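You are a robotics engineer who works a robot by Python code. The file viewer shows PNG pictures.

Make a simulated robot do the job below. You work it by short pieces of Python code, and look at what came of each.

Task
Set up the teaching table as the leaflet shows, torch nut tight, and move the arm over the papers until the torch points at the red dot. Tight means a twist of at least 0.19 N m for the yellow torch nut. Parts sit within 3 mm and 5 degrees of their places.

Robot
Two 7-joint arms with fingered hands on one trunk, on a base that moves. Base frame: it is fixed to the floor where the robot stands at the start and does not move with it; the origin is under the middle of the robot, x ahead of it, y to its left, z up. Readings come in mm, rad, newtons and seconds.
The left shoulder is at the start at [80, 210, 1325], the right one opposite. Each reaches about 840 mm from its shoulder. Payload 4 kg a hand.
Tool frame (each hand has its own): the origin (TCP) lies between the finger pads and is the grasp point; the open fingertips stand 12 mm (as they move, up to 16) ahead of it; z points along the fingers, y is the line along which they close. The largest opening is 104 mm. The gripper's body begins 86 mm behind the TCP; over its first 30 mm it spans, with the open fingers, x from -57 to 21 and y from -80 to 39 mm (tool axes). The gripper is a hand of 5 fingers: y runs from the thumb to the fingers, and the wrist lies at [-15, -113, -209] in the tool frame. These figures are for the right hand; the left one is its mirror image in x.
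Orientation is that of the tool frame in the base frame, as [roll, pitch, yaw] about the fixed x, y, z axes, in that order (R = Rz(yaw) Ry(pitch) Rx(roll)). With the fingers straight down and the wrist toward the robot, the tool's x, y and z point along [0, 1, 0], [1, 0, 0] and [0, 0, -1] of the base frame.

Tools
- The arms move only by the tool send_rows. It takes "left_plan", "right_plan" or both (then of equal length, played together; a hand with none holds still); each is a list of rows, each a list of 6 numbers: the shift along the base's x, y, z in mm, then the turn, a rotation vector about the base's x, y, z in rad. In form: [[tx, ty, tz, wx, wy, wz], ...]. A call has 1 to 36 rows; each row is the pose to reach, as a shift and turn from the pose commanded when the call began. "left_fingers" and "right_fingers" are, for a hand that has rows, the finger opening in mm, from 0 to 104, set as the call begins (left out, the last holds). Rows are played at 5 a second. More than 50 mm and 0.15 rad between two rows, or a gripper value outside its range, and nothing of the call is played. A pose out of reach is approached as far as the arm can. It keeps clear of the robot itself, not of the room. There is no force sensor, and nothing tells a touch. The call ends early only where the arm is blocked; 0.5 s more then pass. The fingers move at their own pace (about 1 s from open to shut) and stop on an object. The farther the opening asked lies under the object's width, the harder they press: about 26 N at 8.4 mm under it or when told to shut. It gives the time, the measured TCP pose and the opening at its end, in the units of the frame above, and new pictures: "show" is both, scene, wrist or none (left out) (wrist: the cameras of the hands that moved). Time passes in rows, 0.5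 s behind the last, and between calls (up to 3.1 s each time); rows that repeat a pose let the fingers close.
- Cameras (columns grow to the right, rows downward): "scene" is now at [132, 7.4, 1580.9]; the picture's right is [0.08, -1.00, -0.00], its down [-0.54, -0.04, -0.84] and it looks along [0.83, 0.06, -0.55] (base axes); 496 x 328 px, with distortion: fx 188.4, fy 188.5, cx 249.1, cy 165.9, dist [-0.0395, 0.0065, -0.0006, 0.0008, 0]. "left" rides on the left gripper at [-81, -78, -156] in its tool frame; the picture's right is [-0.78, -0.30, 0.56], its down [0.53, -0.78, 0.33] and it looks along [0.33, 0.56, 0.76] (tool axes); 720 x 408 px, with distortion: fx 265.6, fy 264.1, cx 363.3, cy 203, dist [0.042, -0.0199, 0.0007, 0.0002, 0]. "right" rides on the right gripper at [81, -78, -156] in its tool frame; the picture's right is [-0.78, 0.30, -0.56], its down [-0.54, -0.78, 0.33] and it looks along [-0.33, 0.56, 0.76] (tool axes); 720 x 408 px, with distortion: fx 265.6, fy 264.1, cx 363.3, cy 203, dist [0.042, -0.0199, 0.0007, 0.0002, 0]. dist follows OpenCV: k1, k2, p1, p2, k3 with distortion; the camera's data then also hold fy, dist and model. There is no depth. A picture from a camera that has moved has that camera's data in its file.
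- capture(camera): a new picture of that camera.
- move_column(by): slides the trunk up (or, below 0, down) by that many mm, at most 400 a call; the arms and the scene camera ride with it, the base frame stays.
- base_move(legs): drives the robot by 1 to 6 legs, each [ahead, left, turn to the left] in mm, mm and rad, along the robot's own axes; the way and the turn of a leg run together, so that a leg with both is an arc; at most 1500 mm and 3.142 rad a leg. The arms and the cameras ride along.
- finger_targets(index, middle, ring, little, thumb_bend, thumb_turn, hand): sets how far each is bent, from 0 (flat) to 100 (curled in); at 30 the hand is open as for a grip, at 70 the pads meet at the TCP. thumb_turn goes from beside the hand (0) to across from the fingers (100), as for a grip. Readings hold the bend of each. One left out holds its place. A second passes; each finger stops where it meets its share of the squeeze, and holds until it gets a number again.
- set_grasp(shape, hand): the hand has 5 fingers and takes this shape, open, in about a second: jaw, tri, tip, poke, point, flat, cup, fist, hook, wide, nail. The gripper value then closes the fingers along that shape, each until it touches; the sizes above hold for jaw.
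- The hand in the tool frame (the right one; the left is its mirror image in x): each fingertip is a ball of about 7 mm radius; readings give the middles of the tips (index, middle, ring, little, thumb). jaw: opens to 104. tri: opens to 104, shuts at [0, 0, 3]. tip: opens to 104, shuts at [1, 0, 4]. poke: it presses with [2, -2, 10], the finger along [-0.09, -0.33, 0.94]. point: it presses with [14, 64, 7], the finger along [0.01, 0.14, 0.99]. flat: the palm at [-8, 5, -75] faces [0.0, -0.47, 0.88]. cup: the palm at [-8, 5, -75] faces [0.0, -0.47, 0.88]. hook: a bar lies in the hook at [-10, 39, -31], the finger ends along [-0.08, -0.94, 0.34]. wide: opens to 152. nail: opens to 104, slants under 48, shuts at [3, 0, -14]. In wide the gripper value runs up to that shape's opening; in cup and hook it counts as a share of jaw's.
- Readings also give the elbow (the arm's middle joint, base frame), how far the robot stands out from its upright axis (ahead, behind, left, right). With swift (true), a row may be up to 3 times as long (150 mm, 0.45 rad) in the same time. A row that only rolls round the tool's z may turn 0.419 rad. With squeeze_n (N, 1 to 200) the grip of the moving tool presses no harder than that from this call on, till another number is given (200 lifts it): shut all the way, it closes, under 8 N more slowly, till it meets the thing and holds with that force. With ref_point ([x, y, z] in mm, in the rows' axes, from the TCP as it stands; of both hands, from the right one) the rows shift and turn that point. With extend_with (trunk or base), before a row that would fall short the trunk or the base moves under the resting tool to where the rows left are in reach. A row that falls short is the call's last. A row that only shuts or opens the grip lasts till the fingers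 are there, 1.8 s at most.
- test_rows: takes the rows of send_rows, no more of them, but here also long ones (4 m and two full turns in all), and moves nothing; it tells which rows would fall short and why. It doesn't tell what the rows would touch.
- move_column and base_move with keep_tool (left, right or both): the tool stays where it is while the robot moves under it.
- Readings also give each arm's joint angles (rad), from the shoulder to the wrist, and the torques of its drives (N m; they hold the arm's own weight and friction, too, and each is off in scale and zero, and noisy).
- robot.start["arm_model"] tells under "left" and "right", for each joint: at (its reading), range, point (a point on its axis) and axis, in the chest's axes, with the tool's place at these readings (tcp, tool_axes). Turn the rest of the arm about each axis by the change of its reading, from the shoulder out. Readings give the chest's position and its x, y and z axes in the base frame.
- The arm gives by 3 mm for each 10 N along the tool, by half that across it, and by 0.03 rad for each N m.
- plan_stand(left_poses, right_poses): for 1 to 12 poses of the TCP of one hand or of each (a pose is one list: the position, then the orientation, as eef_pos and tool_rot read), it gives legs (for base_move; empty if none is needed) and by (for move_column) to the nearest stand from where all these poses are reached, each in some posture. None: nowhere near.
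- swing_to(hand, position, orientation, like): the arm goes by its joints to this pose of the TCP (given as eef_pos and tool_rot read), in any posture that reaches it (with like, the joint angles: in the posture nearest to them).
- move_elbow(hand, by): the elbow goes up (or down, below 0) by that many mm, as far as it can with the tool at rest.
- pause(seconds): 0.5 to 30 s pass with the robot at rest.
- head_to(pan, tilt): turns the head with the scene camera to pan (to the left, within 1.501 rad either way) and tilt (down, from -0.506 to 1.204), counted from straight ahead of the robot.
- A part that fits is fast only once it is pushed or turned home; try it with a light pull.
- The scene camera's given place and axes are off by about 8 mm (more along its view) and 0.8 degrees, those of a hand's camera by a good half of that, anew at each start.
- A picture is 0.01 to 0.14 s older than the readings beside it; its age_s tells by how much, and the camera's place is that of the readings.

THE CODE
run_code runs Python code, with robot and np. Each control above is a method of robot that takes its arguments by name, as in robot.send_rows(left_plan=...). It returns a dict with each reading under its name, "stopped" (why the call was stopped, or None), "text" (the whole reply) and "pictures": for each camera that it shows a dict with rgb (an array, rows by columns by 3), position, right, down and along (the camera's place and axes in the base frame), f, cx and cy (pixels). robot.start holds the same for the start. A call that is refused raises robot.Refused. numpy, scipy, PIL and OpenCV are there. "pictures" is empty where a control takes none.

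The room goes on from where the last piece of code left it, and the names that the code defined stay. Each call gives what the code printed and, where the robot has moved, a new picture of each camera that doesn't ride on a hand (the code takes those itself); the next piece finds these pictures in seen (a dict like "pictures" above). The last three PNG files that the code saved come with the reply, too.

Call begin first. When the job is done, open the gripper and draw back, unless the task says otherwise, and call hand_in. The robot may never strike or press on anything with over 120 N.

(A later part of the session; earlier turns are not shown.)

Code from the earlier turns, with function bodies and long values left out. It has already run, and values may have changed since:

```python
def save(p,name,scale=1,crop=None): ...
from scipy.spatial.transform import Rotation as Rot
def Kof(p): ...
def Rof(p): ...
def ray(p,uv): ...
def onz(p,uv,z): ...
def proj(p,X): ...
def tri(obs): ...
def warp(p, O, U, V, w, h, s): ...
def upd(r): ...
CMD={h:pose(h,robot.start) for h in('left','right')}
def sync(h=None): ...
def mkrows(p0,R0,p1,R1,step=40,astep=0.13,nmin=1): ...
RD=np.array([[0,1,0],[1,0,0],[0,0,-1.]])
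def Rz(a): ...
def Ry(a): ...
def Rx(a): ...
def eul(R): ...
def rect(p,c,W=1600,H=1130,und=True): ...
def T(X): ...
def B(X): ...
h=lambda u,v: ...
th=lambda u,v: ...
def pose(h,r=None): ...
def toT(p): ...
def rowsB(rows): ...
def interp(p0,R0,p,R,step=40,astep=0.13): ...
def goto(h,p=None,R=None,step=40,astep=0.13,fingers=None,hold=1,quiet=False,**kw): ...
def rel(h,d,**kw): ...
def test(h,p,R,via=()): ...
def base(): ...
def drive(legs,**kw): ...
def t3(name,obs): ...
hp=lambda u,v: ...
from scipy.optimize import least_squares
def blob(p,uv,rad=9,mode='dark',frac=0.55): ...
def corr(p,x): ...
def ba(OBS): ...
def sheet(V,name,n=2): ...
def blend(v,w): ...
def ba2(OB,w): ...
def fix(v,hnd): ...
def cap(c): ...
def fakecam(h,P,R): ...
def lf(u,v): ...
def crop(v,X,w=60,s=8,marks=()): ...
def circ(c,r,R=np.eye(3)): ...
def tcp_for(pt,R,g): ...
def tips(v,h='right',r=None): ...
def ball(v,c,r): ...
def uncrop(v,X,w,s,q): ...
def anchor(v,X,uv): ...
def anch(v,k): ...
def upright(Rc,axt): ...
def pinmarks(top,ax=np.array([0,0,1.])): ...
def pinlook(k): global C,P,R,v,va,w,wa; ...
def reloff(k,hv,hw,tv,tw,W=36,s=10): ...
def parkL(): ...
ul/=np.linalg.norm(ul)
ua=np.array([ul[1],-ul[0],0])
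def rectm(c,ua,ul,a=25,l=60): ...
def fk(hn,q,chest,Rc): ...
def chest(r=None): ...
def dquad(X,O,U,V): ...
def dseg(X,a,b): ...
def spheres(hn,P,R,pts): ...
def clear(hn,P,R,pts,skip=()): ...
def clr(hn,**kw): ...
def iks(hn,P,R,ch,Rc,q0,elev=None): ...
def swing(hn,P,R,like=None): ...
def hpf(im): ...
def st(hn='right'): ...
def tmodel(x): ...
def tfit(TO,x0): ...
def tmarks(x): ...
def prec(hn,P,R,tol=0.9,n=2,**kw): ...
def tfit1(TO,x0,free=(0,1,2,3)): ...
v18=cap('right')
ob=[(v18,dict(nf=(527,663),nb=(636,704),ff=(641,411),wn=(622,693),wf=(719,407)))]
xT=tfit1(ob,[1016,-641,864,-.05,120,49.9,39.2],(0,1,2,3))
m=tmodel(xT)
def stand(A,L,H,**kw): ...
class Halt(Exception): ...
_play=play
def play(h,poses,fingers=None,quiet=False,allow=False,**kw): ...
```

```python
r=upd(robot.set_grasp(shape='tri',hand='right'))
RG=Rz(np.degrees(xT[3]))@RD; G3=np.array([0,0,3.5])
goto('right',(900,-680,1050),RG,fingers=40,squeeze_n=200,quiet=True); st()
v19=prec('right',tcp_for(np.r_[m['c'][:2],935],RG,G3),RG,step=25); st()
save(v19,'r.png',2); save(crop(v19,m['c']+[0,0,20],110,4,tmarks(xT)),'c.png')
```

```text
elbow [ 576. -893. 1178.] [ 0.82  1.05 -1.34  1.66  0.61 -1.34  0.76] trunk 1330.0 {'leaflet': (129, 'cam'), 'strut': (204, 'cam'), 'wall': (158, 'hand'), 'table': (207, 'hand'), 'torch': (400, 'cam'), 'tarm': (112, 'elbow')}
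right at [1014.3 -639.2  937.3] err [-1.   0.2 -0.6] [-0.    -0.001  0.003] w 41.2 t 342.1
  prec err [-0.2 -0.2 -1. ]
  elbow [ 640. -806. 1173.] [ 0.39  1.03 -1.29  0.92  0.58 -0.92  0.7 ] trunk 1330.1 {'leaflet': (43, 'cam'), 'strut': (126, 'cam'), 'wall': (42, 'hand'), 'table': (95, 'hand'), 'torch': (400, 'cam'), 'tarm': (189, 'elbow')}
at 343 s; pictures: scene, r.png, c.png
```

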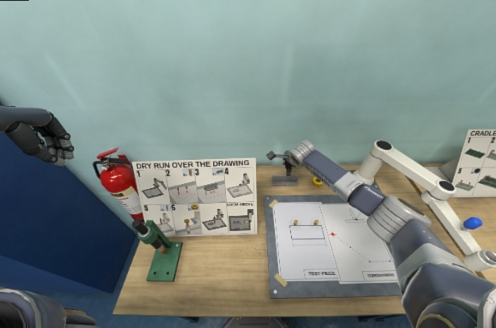

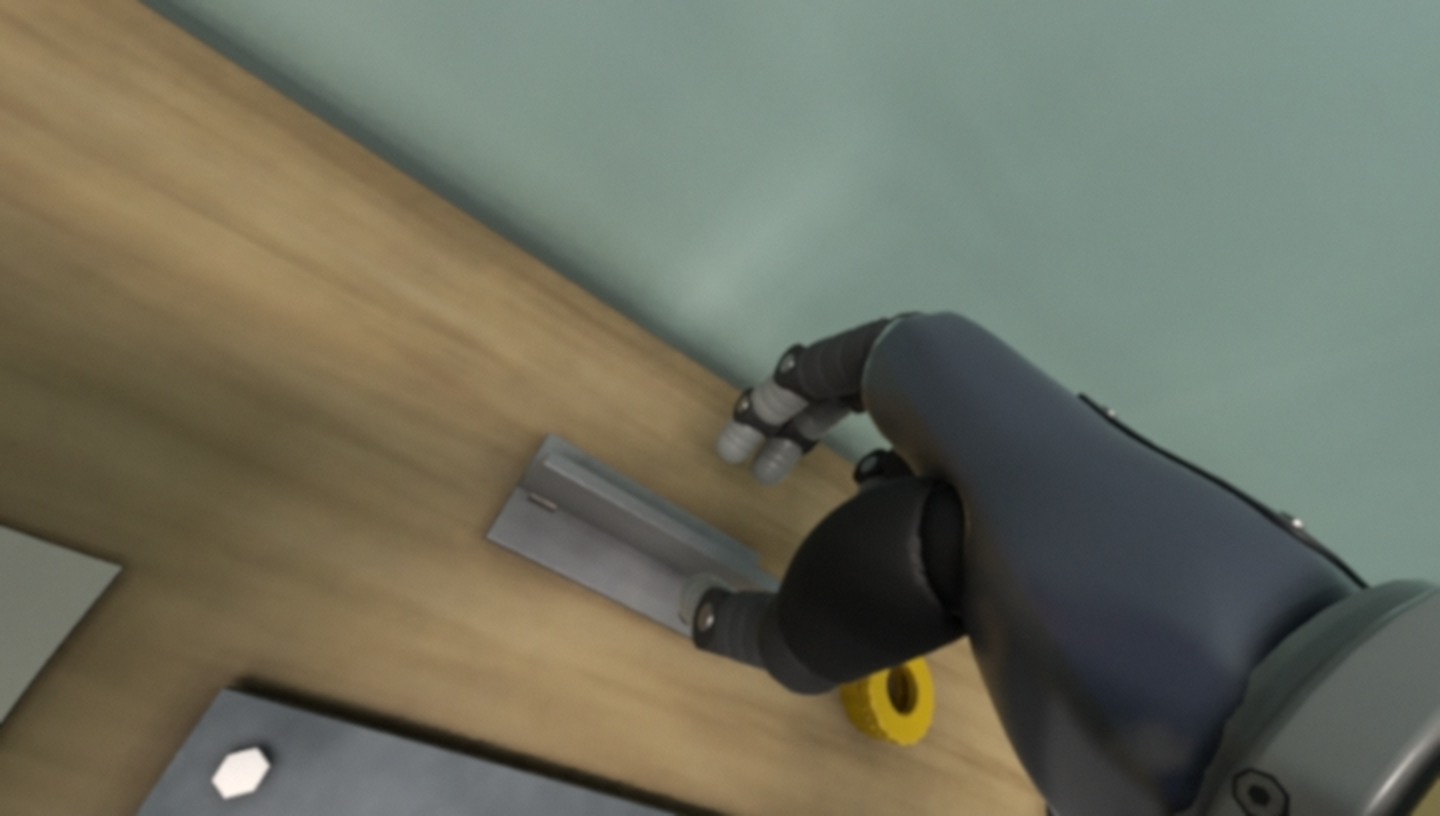

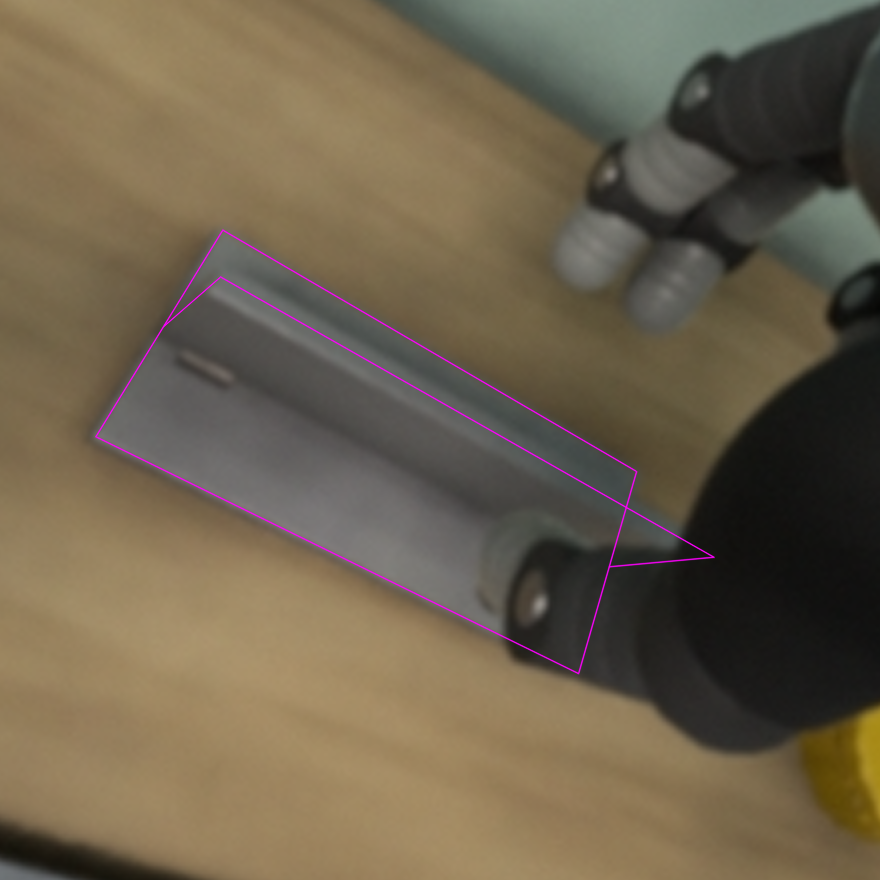

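```python
v20=prec('right',tcp_for(np.r_[m['c'][:2],884],RG,G3),RG,step=10,fingers=32)
r=goto('right',fingers=0,hold=6,squeeze_n=26); print(r['right_fingertips'])
v21=cap('right'); Pg,Rg=v21['tool']
r=rel('right',(0,0,10),step=2.5,hold=4); print(r['right_fingertips'])
v22=cap('right')
save(np.hstack([crop(x,x['tool'][0],120,3,tmarks(xT) if x is v21 else ()) for x in(v21,v22)]),'c.png')
```

```text
right at [1015.6 -640.2  887.8] err [-0.4  0.1 -0.6] [-0.    -0.001  0.003] w 32.4 t 344.4
  prec err [-0.5  0.  -0.5]
right at [1015.2 -642.   886.7] err [-0.9 -0.  -0.3] [-0.    -0.003  0.003] w 0.2 t 349.6
[[12.4, 3.7, 3.1], [-9.4, 5.3, 3.3], [-25.0, -3.7, -65.8], [-36.2, -5.2, -70.8], [-0.3, -9.8, 1.4]]
right at [1016.  -643.7  898. ] err [-0.1 -1.8  1. ] [-0.    -0.001  0.003] w 0.2 t 351.3
[[6.8, 5.1, 4.3], [-7.3, 4.2, 4.2], [-25.0, -3.7, -65.8], [-36.2, -5.2, -70.8], [1.0, -9.6, 2.4]]
at 351 s; pictures: scene, c.png
```

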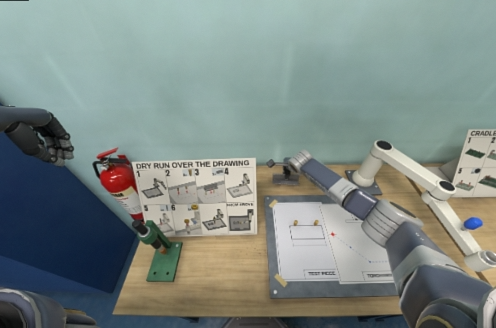

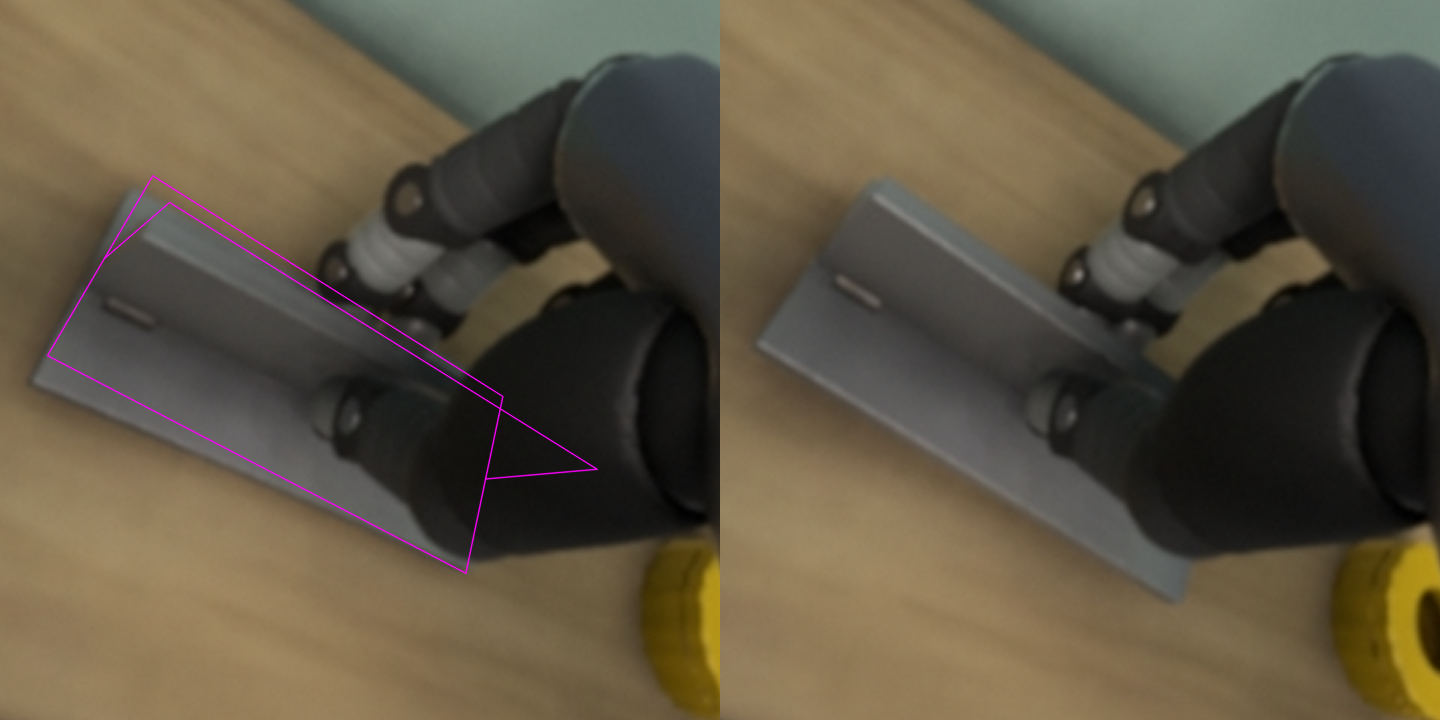

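```python
r=upd(robot.pause(seconds=1.5)); print(r['right_fingertips'])
v23=cap('right')
TPT=dict(nf=(-25,-60,0),nb=(25,-60,0),ff=(-25,60,0),fb=(25,60,0),wn=(0,-60,39.2),wf=(0,60,39.2),wff=(-3,60,39.2),wfb=(3,60,39.2),jf=(-3,60,0),jn=(-3,-60,0),wnf=(-3,-60,39.2))
def t6(obs,c0,R0=np.eye(3)):
    def f(x):
        Rr=Rot.from_rotvec(x[3:]).as_matrix()@R0
        return np.concatenate([proj(v,x[:3]+Rr@np.array(TPT[k]))[0]-uv for v,k,uv in obs])
    s=least_squares(f,np.r_[c0,0,0,0],x_scale=[1,1,1,.01,.01,.01]); Rr=Rot.from_rotvec(s.x[3:]).as_matrix()@R0
    print(s.x[:3],np.degrees(Rot.from_matrix(Rr).as_rotvec()),s.fun.round(1)); return s.x[:3],Rr
def t6marks(c,Rr): return [c+np.array([TPT[k] for k in ks])@Rr.T for ks in(('nf','nb','fb','ff','nf'),('jn','wnf','wff','jf','jn'))]
C=v23['tool'][0]
save(crop(v23,C,120,5),'c.png')
```

```text
[[9.1, 5.1, 4.0], [-7.5, 5.3, 3.7], [-25.0, -3.7, -65.8], [-36.2, -5.2, -70.8], [2.3, -10.6, 1.9]]
at 353 s; pictures: scene, c.png
```

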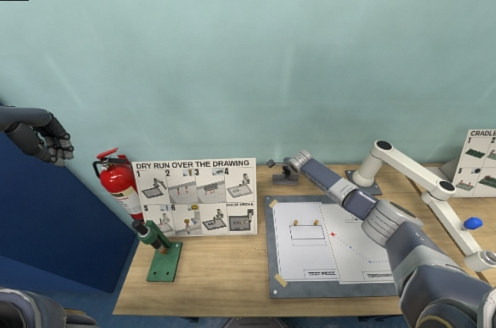

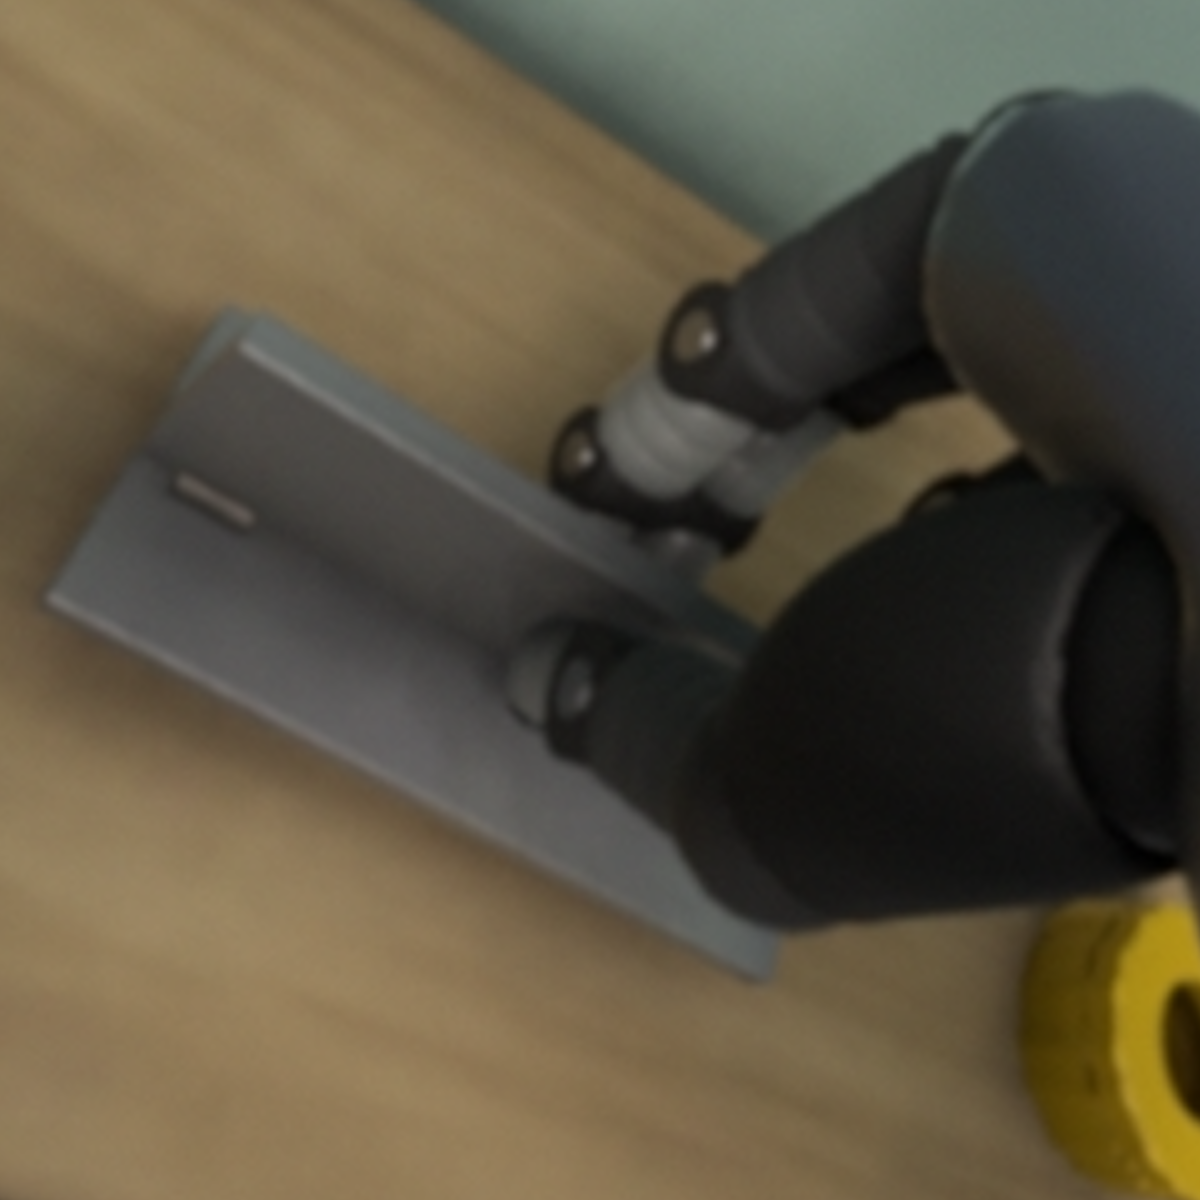

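```python
U=lambda q:uncrop(v23,C,120,5,q)
cT,RTp=t6([(v23,'ff',U((52,597))),(v23,'nf',U((768,975))),(v23,'wff',U((240,345))),(v23,'jf',U((145,450))),(v23,'fb',U((228,308)))],m['c']+[0,0,10])
cs=[]
for i in range(3):
    r=goto('right',fingers=0,hold=3,squeeze_n=16,quiet=True); print(r['right_fingertips'],r['right_grip_width'])
    x=cap('right'); cs.append(crop(x,C,120,3,t6marks(cT,RTp)))
save(np.hstack(cs[::2]),'c.png')
```

```text
[1014.028 -641.652  872.442] [-1.884  3.588 -4.516] [ 0.2 -0.5  0.  -0.1  0.1 -0.1 -1.1  1.1  0.8 -0.3]
[[9.1, 5.1, 4.0], [-7.4, 5.0, 5.1], [-25.0, -3.7, -65.8], [-36.2, -5.2, -70.8], [0.7, -9.2, 3.0]] 0.2
[[7.3, 5.5, 3.9], [-6.7, 5.2, 3.9], [-25.0, -3.7, -65.8], [-36.2, -5.2, -70.8], [0.7, -9.2, 3.0]] 0.2
[[7.3, 5.5, 3.9], [-6.7, 5.2, 3.9], [-25.0, -3.7, -65.8], [-36.2, -5.2, -70.8], [0.7, -9.2, 3.0]] 0.2
at 356 s; pictures: scene, c.png
```

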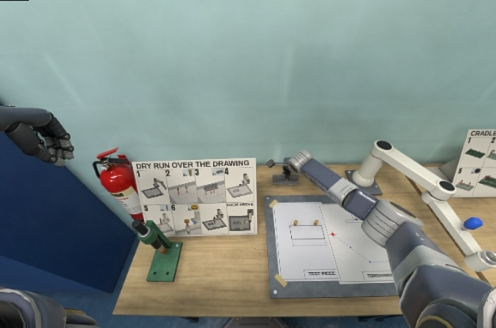

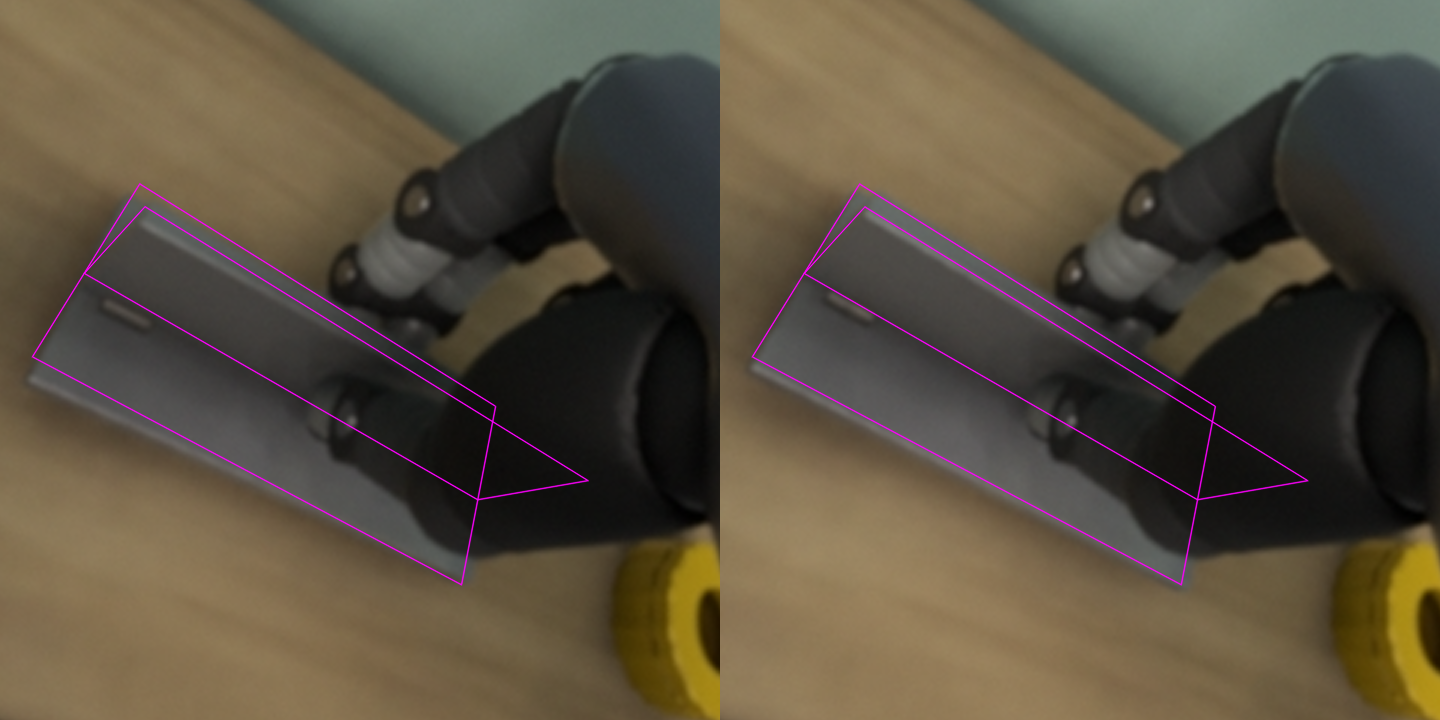

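```python
r=rel('right',(0,-10,50),step=8,hold=1,squeeze_n=20); print(r['right_fingertips'])
RG0=Rz(-0.6)@RD
r=goto('right',(900,-688,948),RG0,step=18,hold=0); st(); print(r['right_fingertips'])
r=goto('right',(748,-688,948),RG0,step=18,hold=1); st(); print(r['right_fingertips'])
r=goto('right',(748,-688,910),RG0,step=8,hold=3); st(); print(r['right_fingertips'])
v24=cap('right'); C=v24['tool'][0]
OC=np.array([758.3,-687.9,871.6])
save(crop(v24,C,120,5,[rectm(OC,ua,ul,26,61)]),'c.png')
```

```text
right at [1015.8 -652.8  945.9] err [-0.3 -0.9 -1.1] [-0.    -0.001  0.003] w 0.2 t 358.0
[[9.9, 4.7, 4.7], [-6.7, 5.2, 3.9], [-25.0, -3.7, -65.8], [-36.2, -5.2, -70.8], [0.7, -9.2, 3.0]]
right at [ 900.2 -688.9  946.9] err [ 0.2 -0.9 -1.1] [-0.002 -0.003  0.002] w 0.2 t 360.0
  elbow [ 539. -877. 1135.] [ 0.89  0.86 -1.48  1.52  0.46 -1.08  0.68] trunk 1330.5 {'leaflet': (102, 'cam'), 'strut': (176, 'cam'), 'wall': (159, 'hand'), 'table': (104, 'hand'), 'torch': (396, 'cam'), 'tarm': (108, 'elbow')}
[[11.1, 3.3, 4.2], [-11.3, 5.4, 5.3], [-25.0, -3.7, -65.8], [-36.2, -5.2, -70.8], [0.4, -10.6, 3.0]]
right at [ 746.5 -689.4  946.4] err [-1.5 -1.4 -1.6] [ 0.     0.002 -0.001] w 0.2 t 362.5
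  elbow [ 403. -897. 1112.] [ 1.52  0.73 -2.    2.05  0.23 -1.17  0.74] trunk 1330.5 {'leaflet': (173, 'hand'), 'strut': (261, 'cam'), 'wall': (311, 'hand'), 'table': (103, 'hand'), 'torch': (378, 'cam'), 'tarm': (145, 'elbow')}
[[3.7, 6.0, 3.4], [-7.0, 3.9, 3.9], [-25.0, -3.7, -65.8], [-36.2, -5.2, -70.8], [1.6, -10.6, 3.0]]
right at [ 746.9 -689.2  909.5] err [-1.1 -1.2 -0.5] [ 0.     0.002 -0.001] w 0.2 t 364.6
  elbow [ 396. -891. 1109.] [ 1.57  0.7  -2.09  1.95  0.16 -1.05  0.76] trunk 1330.5 {'leaflet': (172, 'hand'), 'strut': (259, 'cam'), 'wall': (310, 'hand'), 'table': (65, 'hand'), 'torch': (379, 'cam'), 'tarm': (153, 'elbow')}
[[5.6, 3.7, 4.2], [-7.4, 6.0, 4.8], [-25.0, -3.7, -65.8], [-36.2, -5.2, -70.8], [-3.7, -10.2, 2.9]]
at 365 s; pictures: scene, c.png
```

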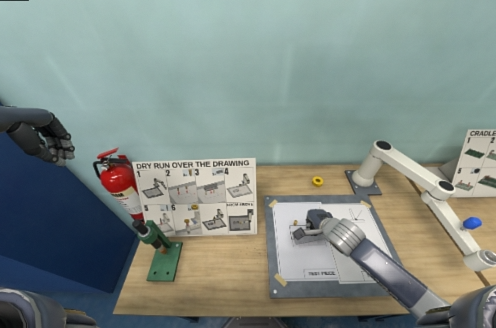

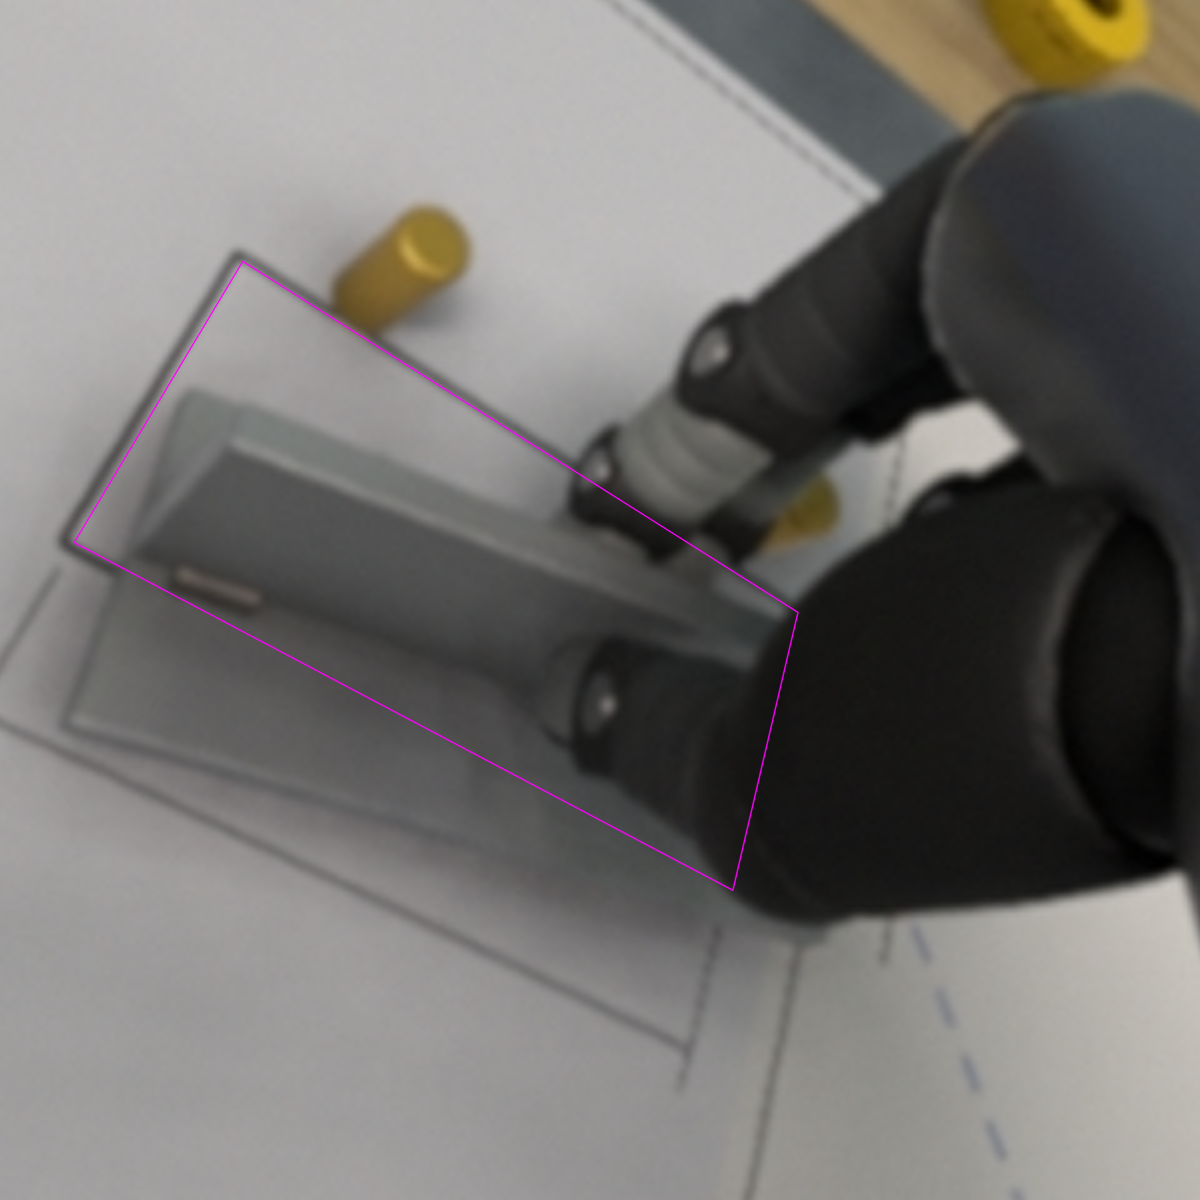

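```python
r=goto('right',(748,-688,899.5),RG0,step=2.5,hold=2); print(r['right_fingertips'])
r=goto('right',fingers=34,hold=4)
v25=cap('right')
r=rel('right',(0,0,45),step=10,hold=2)
v26=cap('right'); C=OC+[-8,0,15]
save(crop(v26,C,110,5,[rectm(OC,ua,ul,26,61)]),'c.png')
```

```text
right at [ 746.6 -689.6  901.3] err [-1.4 -1.6  1.8] [-0.    -0.003 -0.   ] w 0.2 t 366.1
[[6.4, 3.0, 2.8], [-7.1, 4.9, 5.5], [-25.0, -3.7, -65.8], [-36.2, -5.2, -70.8], [-2.4, -11.3, 2.3]]
right at [ 745.9 -689.8  898.3] err [-2.1 -1.8 -1.2] [0.001 0.002 0.001] w 34.0 t 368.3
right at [ 748.5 -688.7  945.8] err [ 0.5 -0.7  1.3] [0.001 0.002 0.001] w 34.0 t 370.4
at 370 s; pictures: scene, c.png
```

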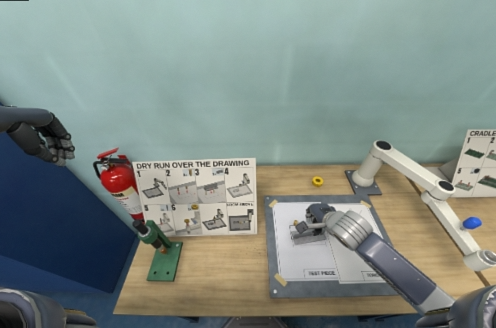

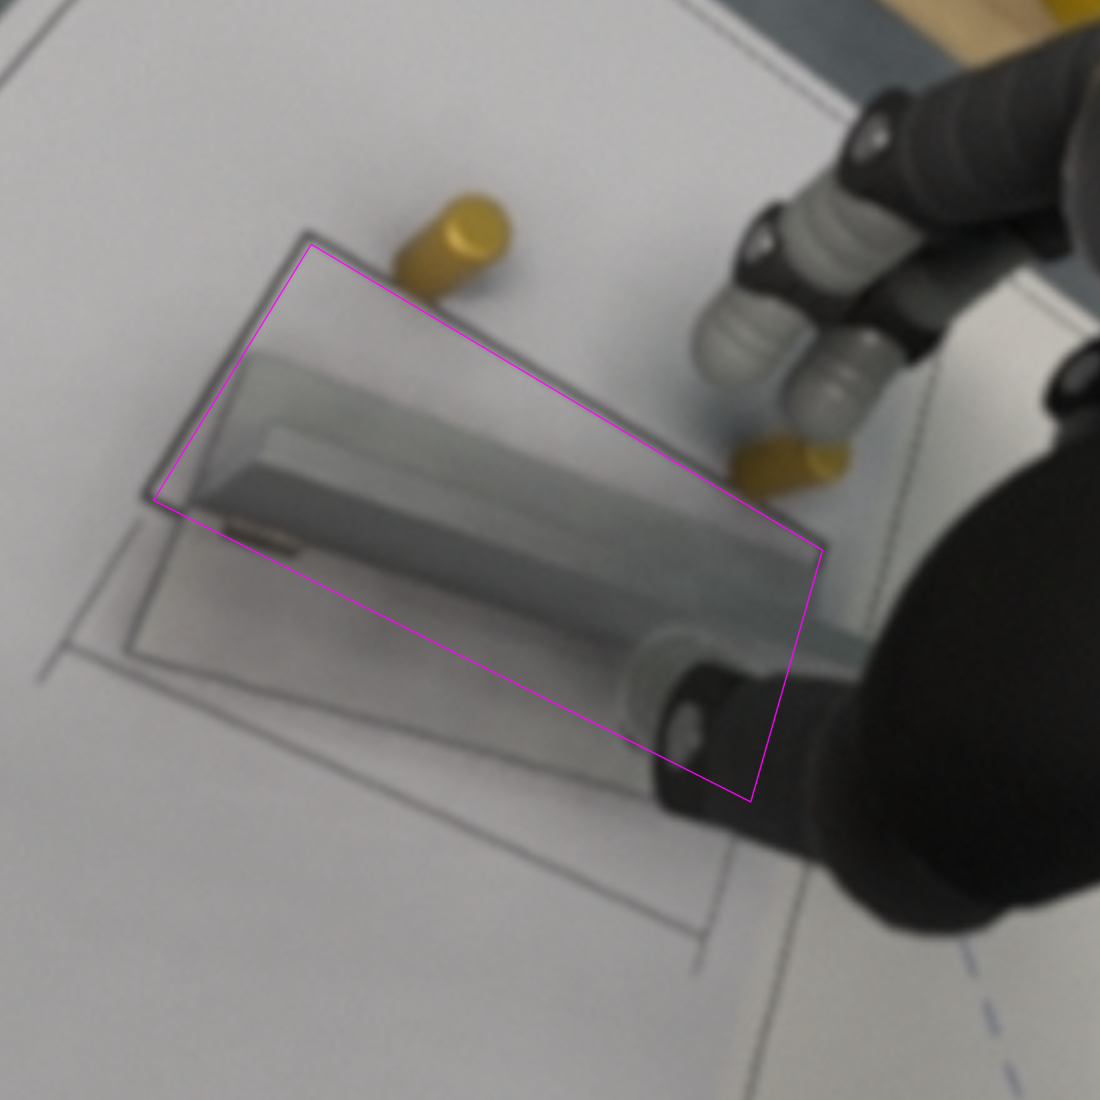

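```python
def t4(obs,x0,z0=877.0):
    def f(x): return np.concatenate([proj(v,np.r_[x[:2],z0]+Rz(x[2])@np.array(TPT[k]))[0]-uv for v,k,uv in obs])
    s=least_squares(f,x0); print(s.x,s.fun.round(1)); return np.r_[s.x[:2],z0],s.x[2]
U=lambda q:uncrop(v26,C,110,5,q)
va=anchor(v26,OC+ua*26+ul*61,U((307,235)))
cT,yT=t4([(va,'ff',U((133,645))),(va,'fb',U((250,353))),(va,'nb',U((822,570))),(va,'wfb',U((272,425))),(va,'wff',U((258,463)))],[745,-690,9])
Rq=Rz(yT)@RD
goto('right',np.r_[cT[:2],930],Rq,quiet=True)
v27=prec('right',tcp_for(np.r_[cT[:2],894],Rq,G3),Rq,step=10)
r=goto('right',fingers=0,hold=6,squeeze_n=7); print(r['right_fingertips'])
v28=cap('right'); Pg,Rg=v28['tool']
save(crop(v28,C,120,5,[rectm(OC,ua,ul,26,61)]+t6marks(cT,Rz(yT))),'c.png')
```

```text
[ 742.664 -691.6      8.016] [-0.8  1.7  0.5 -0.5 -0.8 -0.2  0.7 -0.9  0.3 -0.2]
right at [ 742.7 -691.8  898.7] err [-1.  -0.5  0.5] [ 0.001 -0.003  0.002] w 34.0 t 372.6
  prec err [ 0.3 -0.1  0.8]
right at [ 742.8 -691.3  898.2] err [-0.9 -0.  -0. ] [ 0.001 -0.003  0.001] w 2.1 t 375.2
[[8.6, 5.8, 3.2], [-9.7, 7.2, 3.6], [-24.8, -6.5, -64.8], [-35.3, -7.4, -69.7], [0.0, -11.2, 3.7]]
at 375 s; pictures: scene, c.png
```

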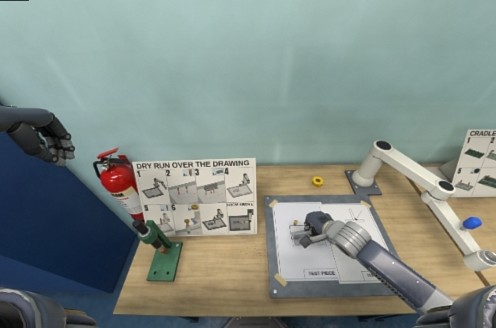

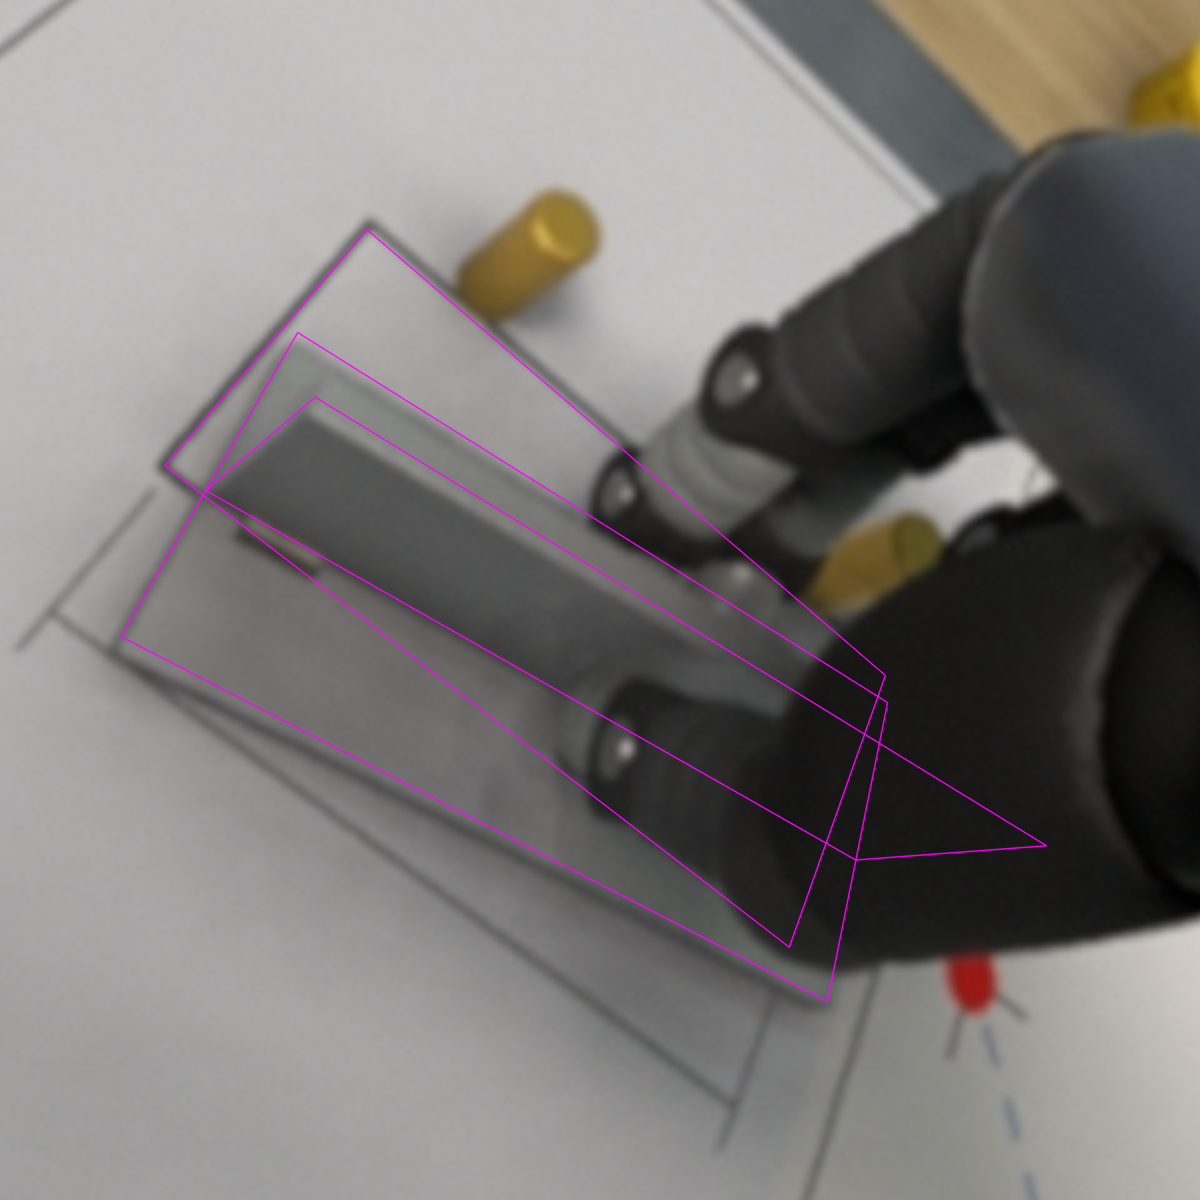

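```python
d=OC-cT; print(d)
r=goto('right',CMD['right'][0]+[d[0]-3,d[1],0.3],Rz(-0.6)@RD,step=2.5,astep=0.02,hold=2)
r=rel('right',(4,0,0),step=1.2,hold=2); print(r['right_fingertips'])
v29=cap('right')
save(crop(v29,OC+[0,0,15],120,5,t6marks(np.r_[OC[:2],877],Rz(-0.6))),'c.png')
```

```text
[15.636  3.7   -5.4  ]
right at [ 755.9 -688.6  899. ] err [-0.4 -1.1  0.5] [-0.    -0.003  0.004] w 1.7 t 377.3
right at [ 757.7 -689.9  897.1] err [-2.6 -2.3 -1.4] [ 0.002 -0.002  0.004] w 1.7 t 378.6
[[9.2, 4.7, 3.4], [-9.2, 6.6, 2.1], [-24.9, -4.8, -64.8], [-37.2, -5.0, -70.3], [0.0, -11.2, 3.7]]
at 379 s; pictures: scene, c.png
```

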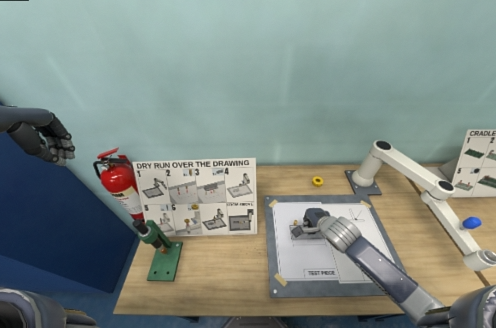

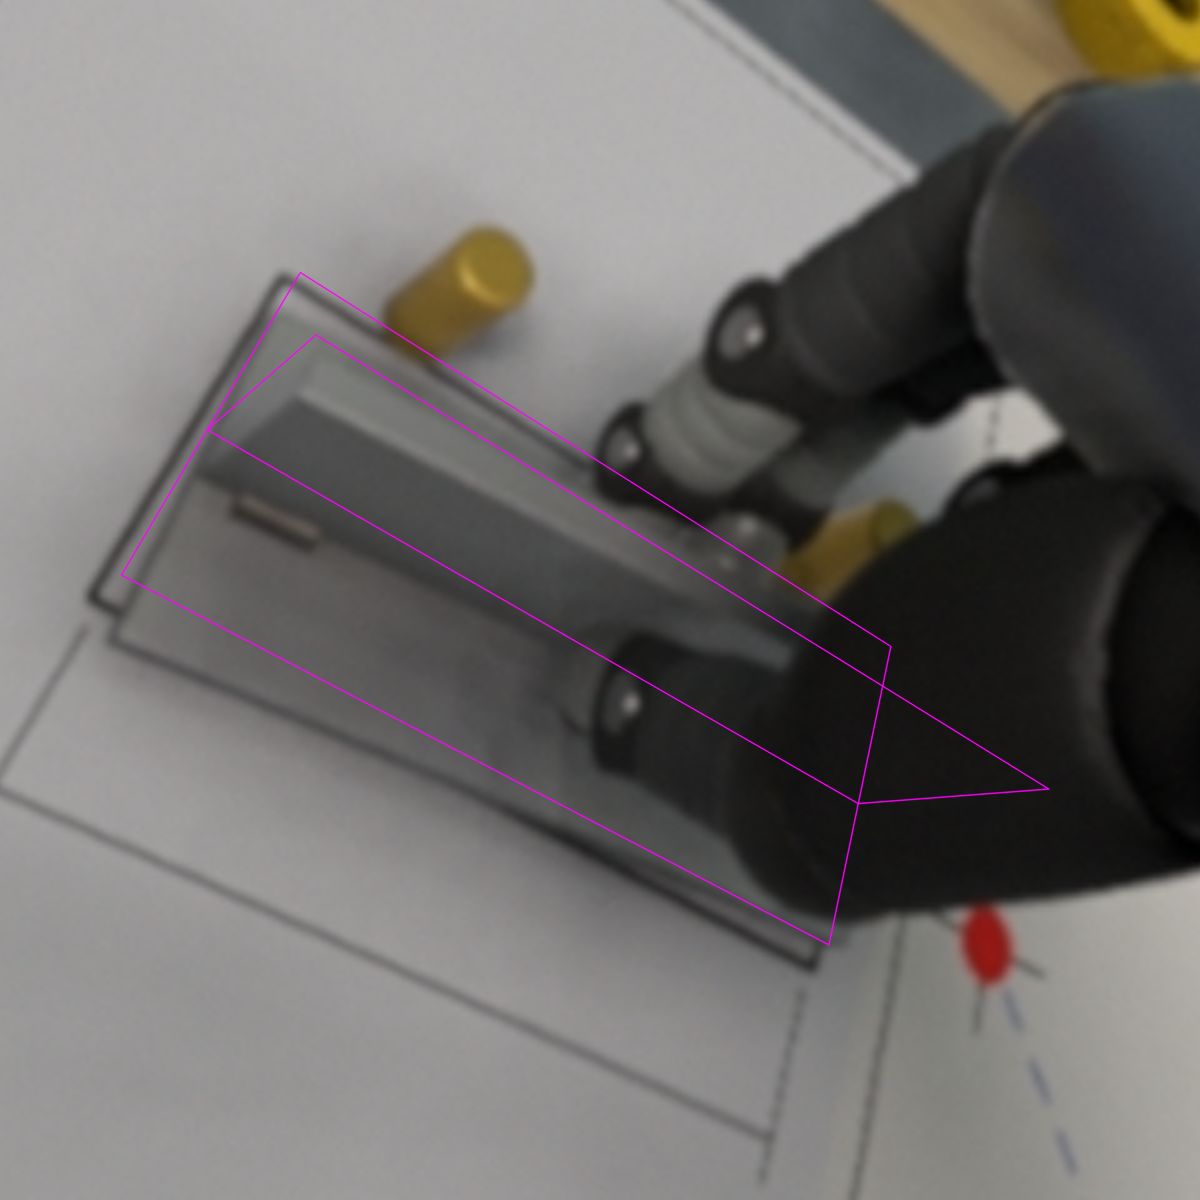

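```python
r=goto('right',CMD['right'][0]+[2.5,2.5,0],Rz(-4.5)@RD,step=1,astep=0.02,hold=3); print(r['right_fingertips'])
v29=cap('right')
save(crop(v29,OC+[0,0,15],120,5,t6marks(np.r_[OC[:2],877],Rz(-0.6))),'c.png')
```

```text
right at [ 761.1 -686.6  897.1] err [-1.7 -1.6 -1.4] [-0.001  0.004  0.006] w 2.2 t 380.1
[[8.6, 5.1, 3.9], [-9.2, 6.0, 4.3], [-24.3, -4.6, -64.6], [-37.2, -5.0, -70.3], [0.0, -11.2, 3.7]]
at 380 s; pictures: scene, c.png
```

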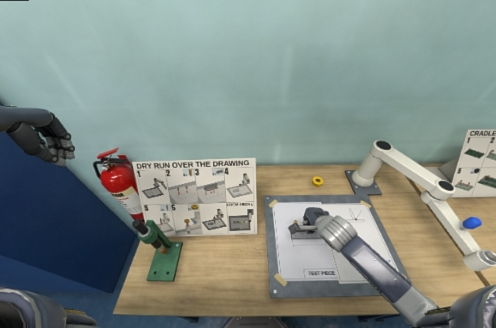

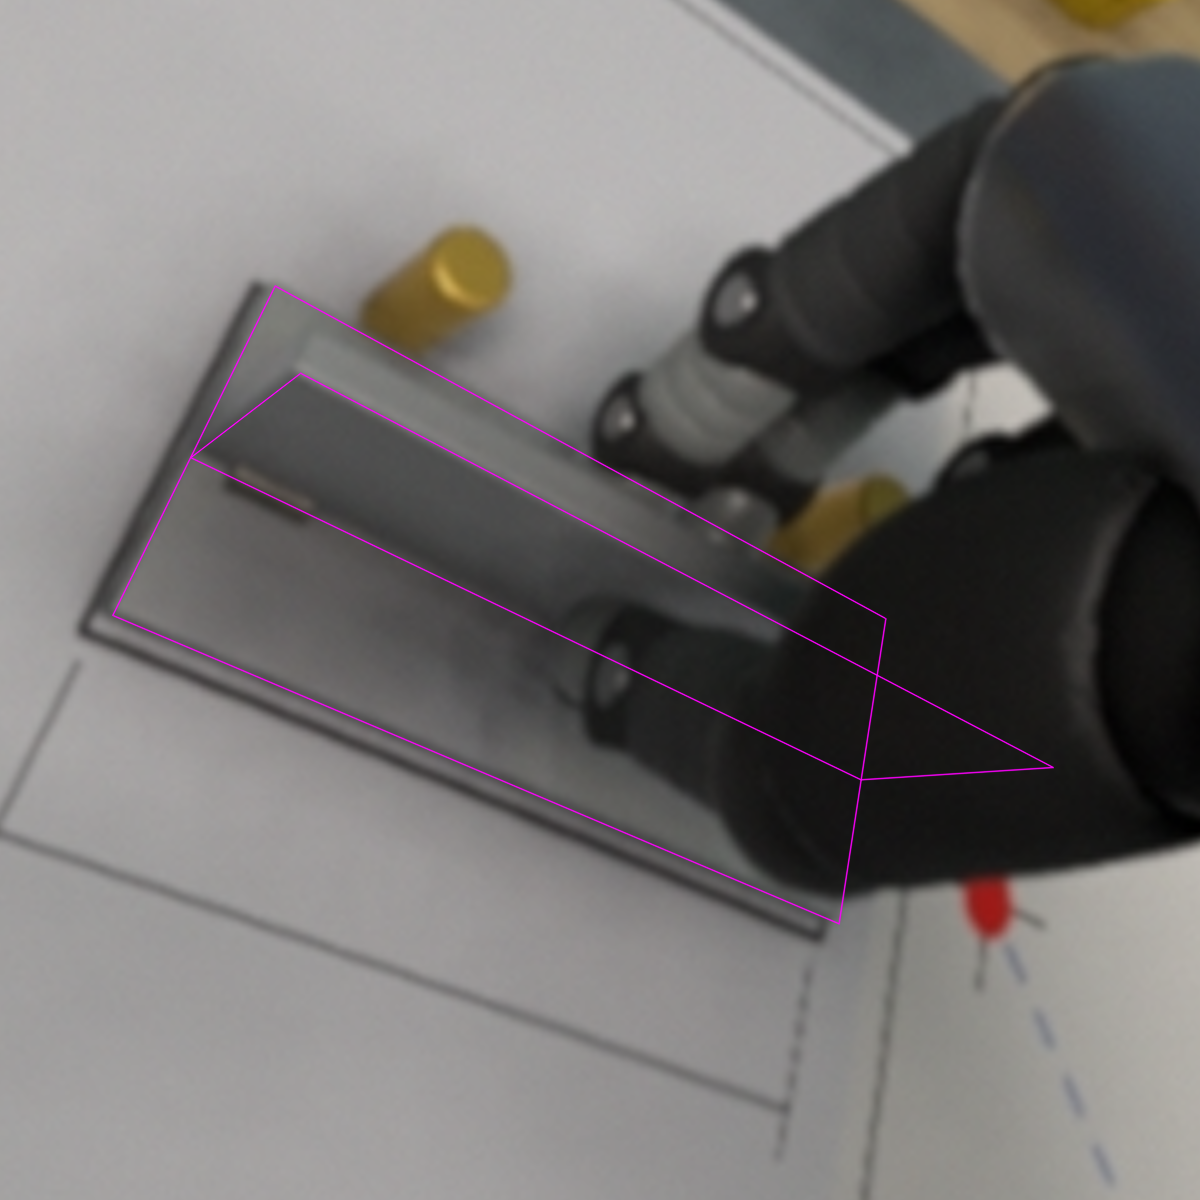

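```python
r=goto('right',fingers=34,hold=4,quiet=True)
r=rel('right',(0,0,50),step=10,hold=1,quiet=True)
r=goto('right',(800,-790,980),Rz(15)@RD,hold=3); st()
v30=cap('right')
im=warp(v30,(810,-600,877),(0,-1,0),(-1,0,0),180,100,6)
im2=warp(v30,(810,-600,871.6),(0,-1,0),(-1,0,0),180,100,6)
save(crop(v30,OC+[0,0,15],100,6,t6marks(np.r_[OC[:2],877],Rz(-0.6))),'c.png'); save(crop(v30,OC+[0,0,15],100,6),'c2.png')
```

```text
right at [ 801.7 -791.9  982.6] err [ 1.7 -1.9  2.6] [ 0.003  0.003 -0.001] w 33.6 t 385.2
  elbow [ 414. -943. 1175.] [ 1.48  1.01 -1.68  1.78  0.97 -0.95  0.06] trunk 1330.8 {'leaflet': (260, 'hand'), 'strut': (344, 'hand'), 'wall': (252, 'hand'), 'table': (138, 'hand'), 'torch': (507, 'cam'), 'tarm': (126, 'elbow')}
at 385 s; pictures: scene, c.png, c2.png
```

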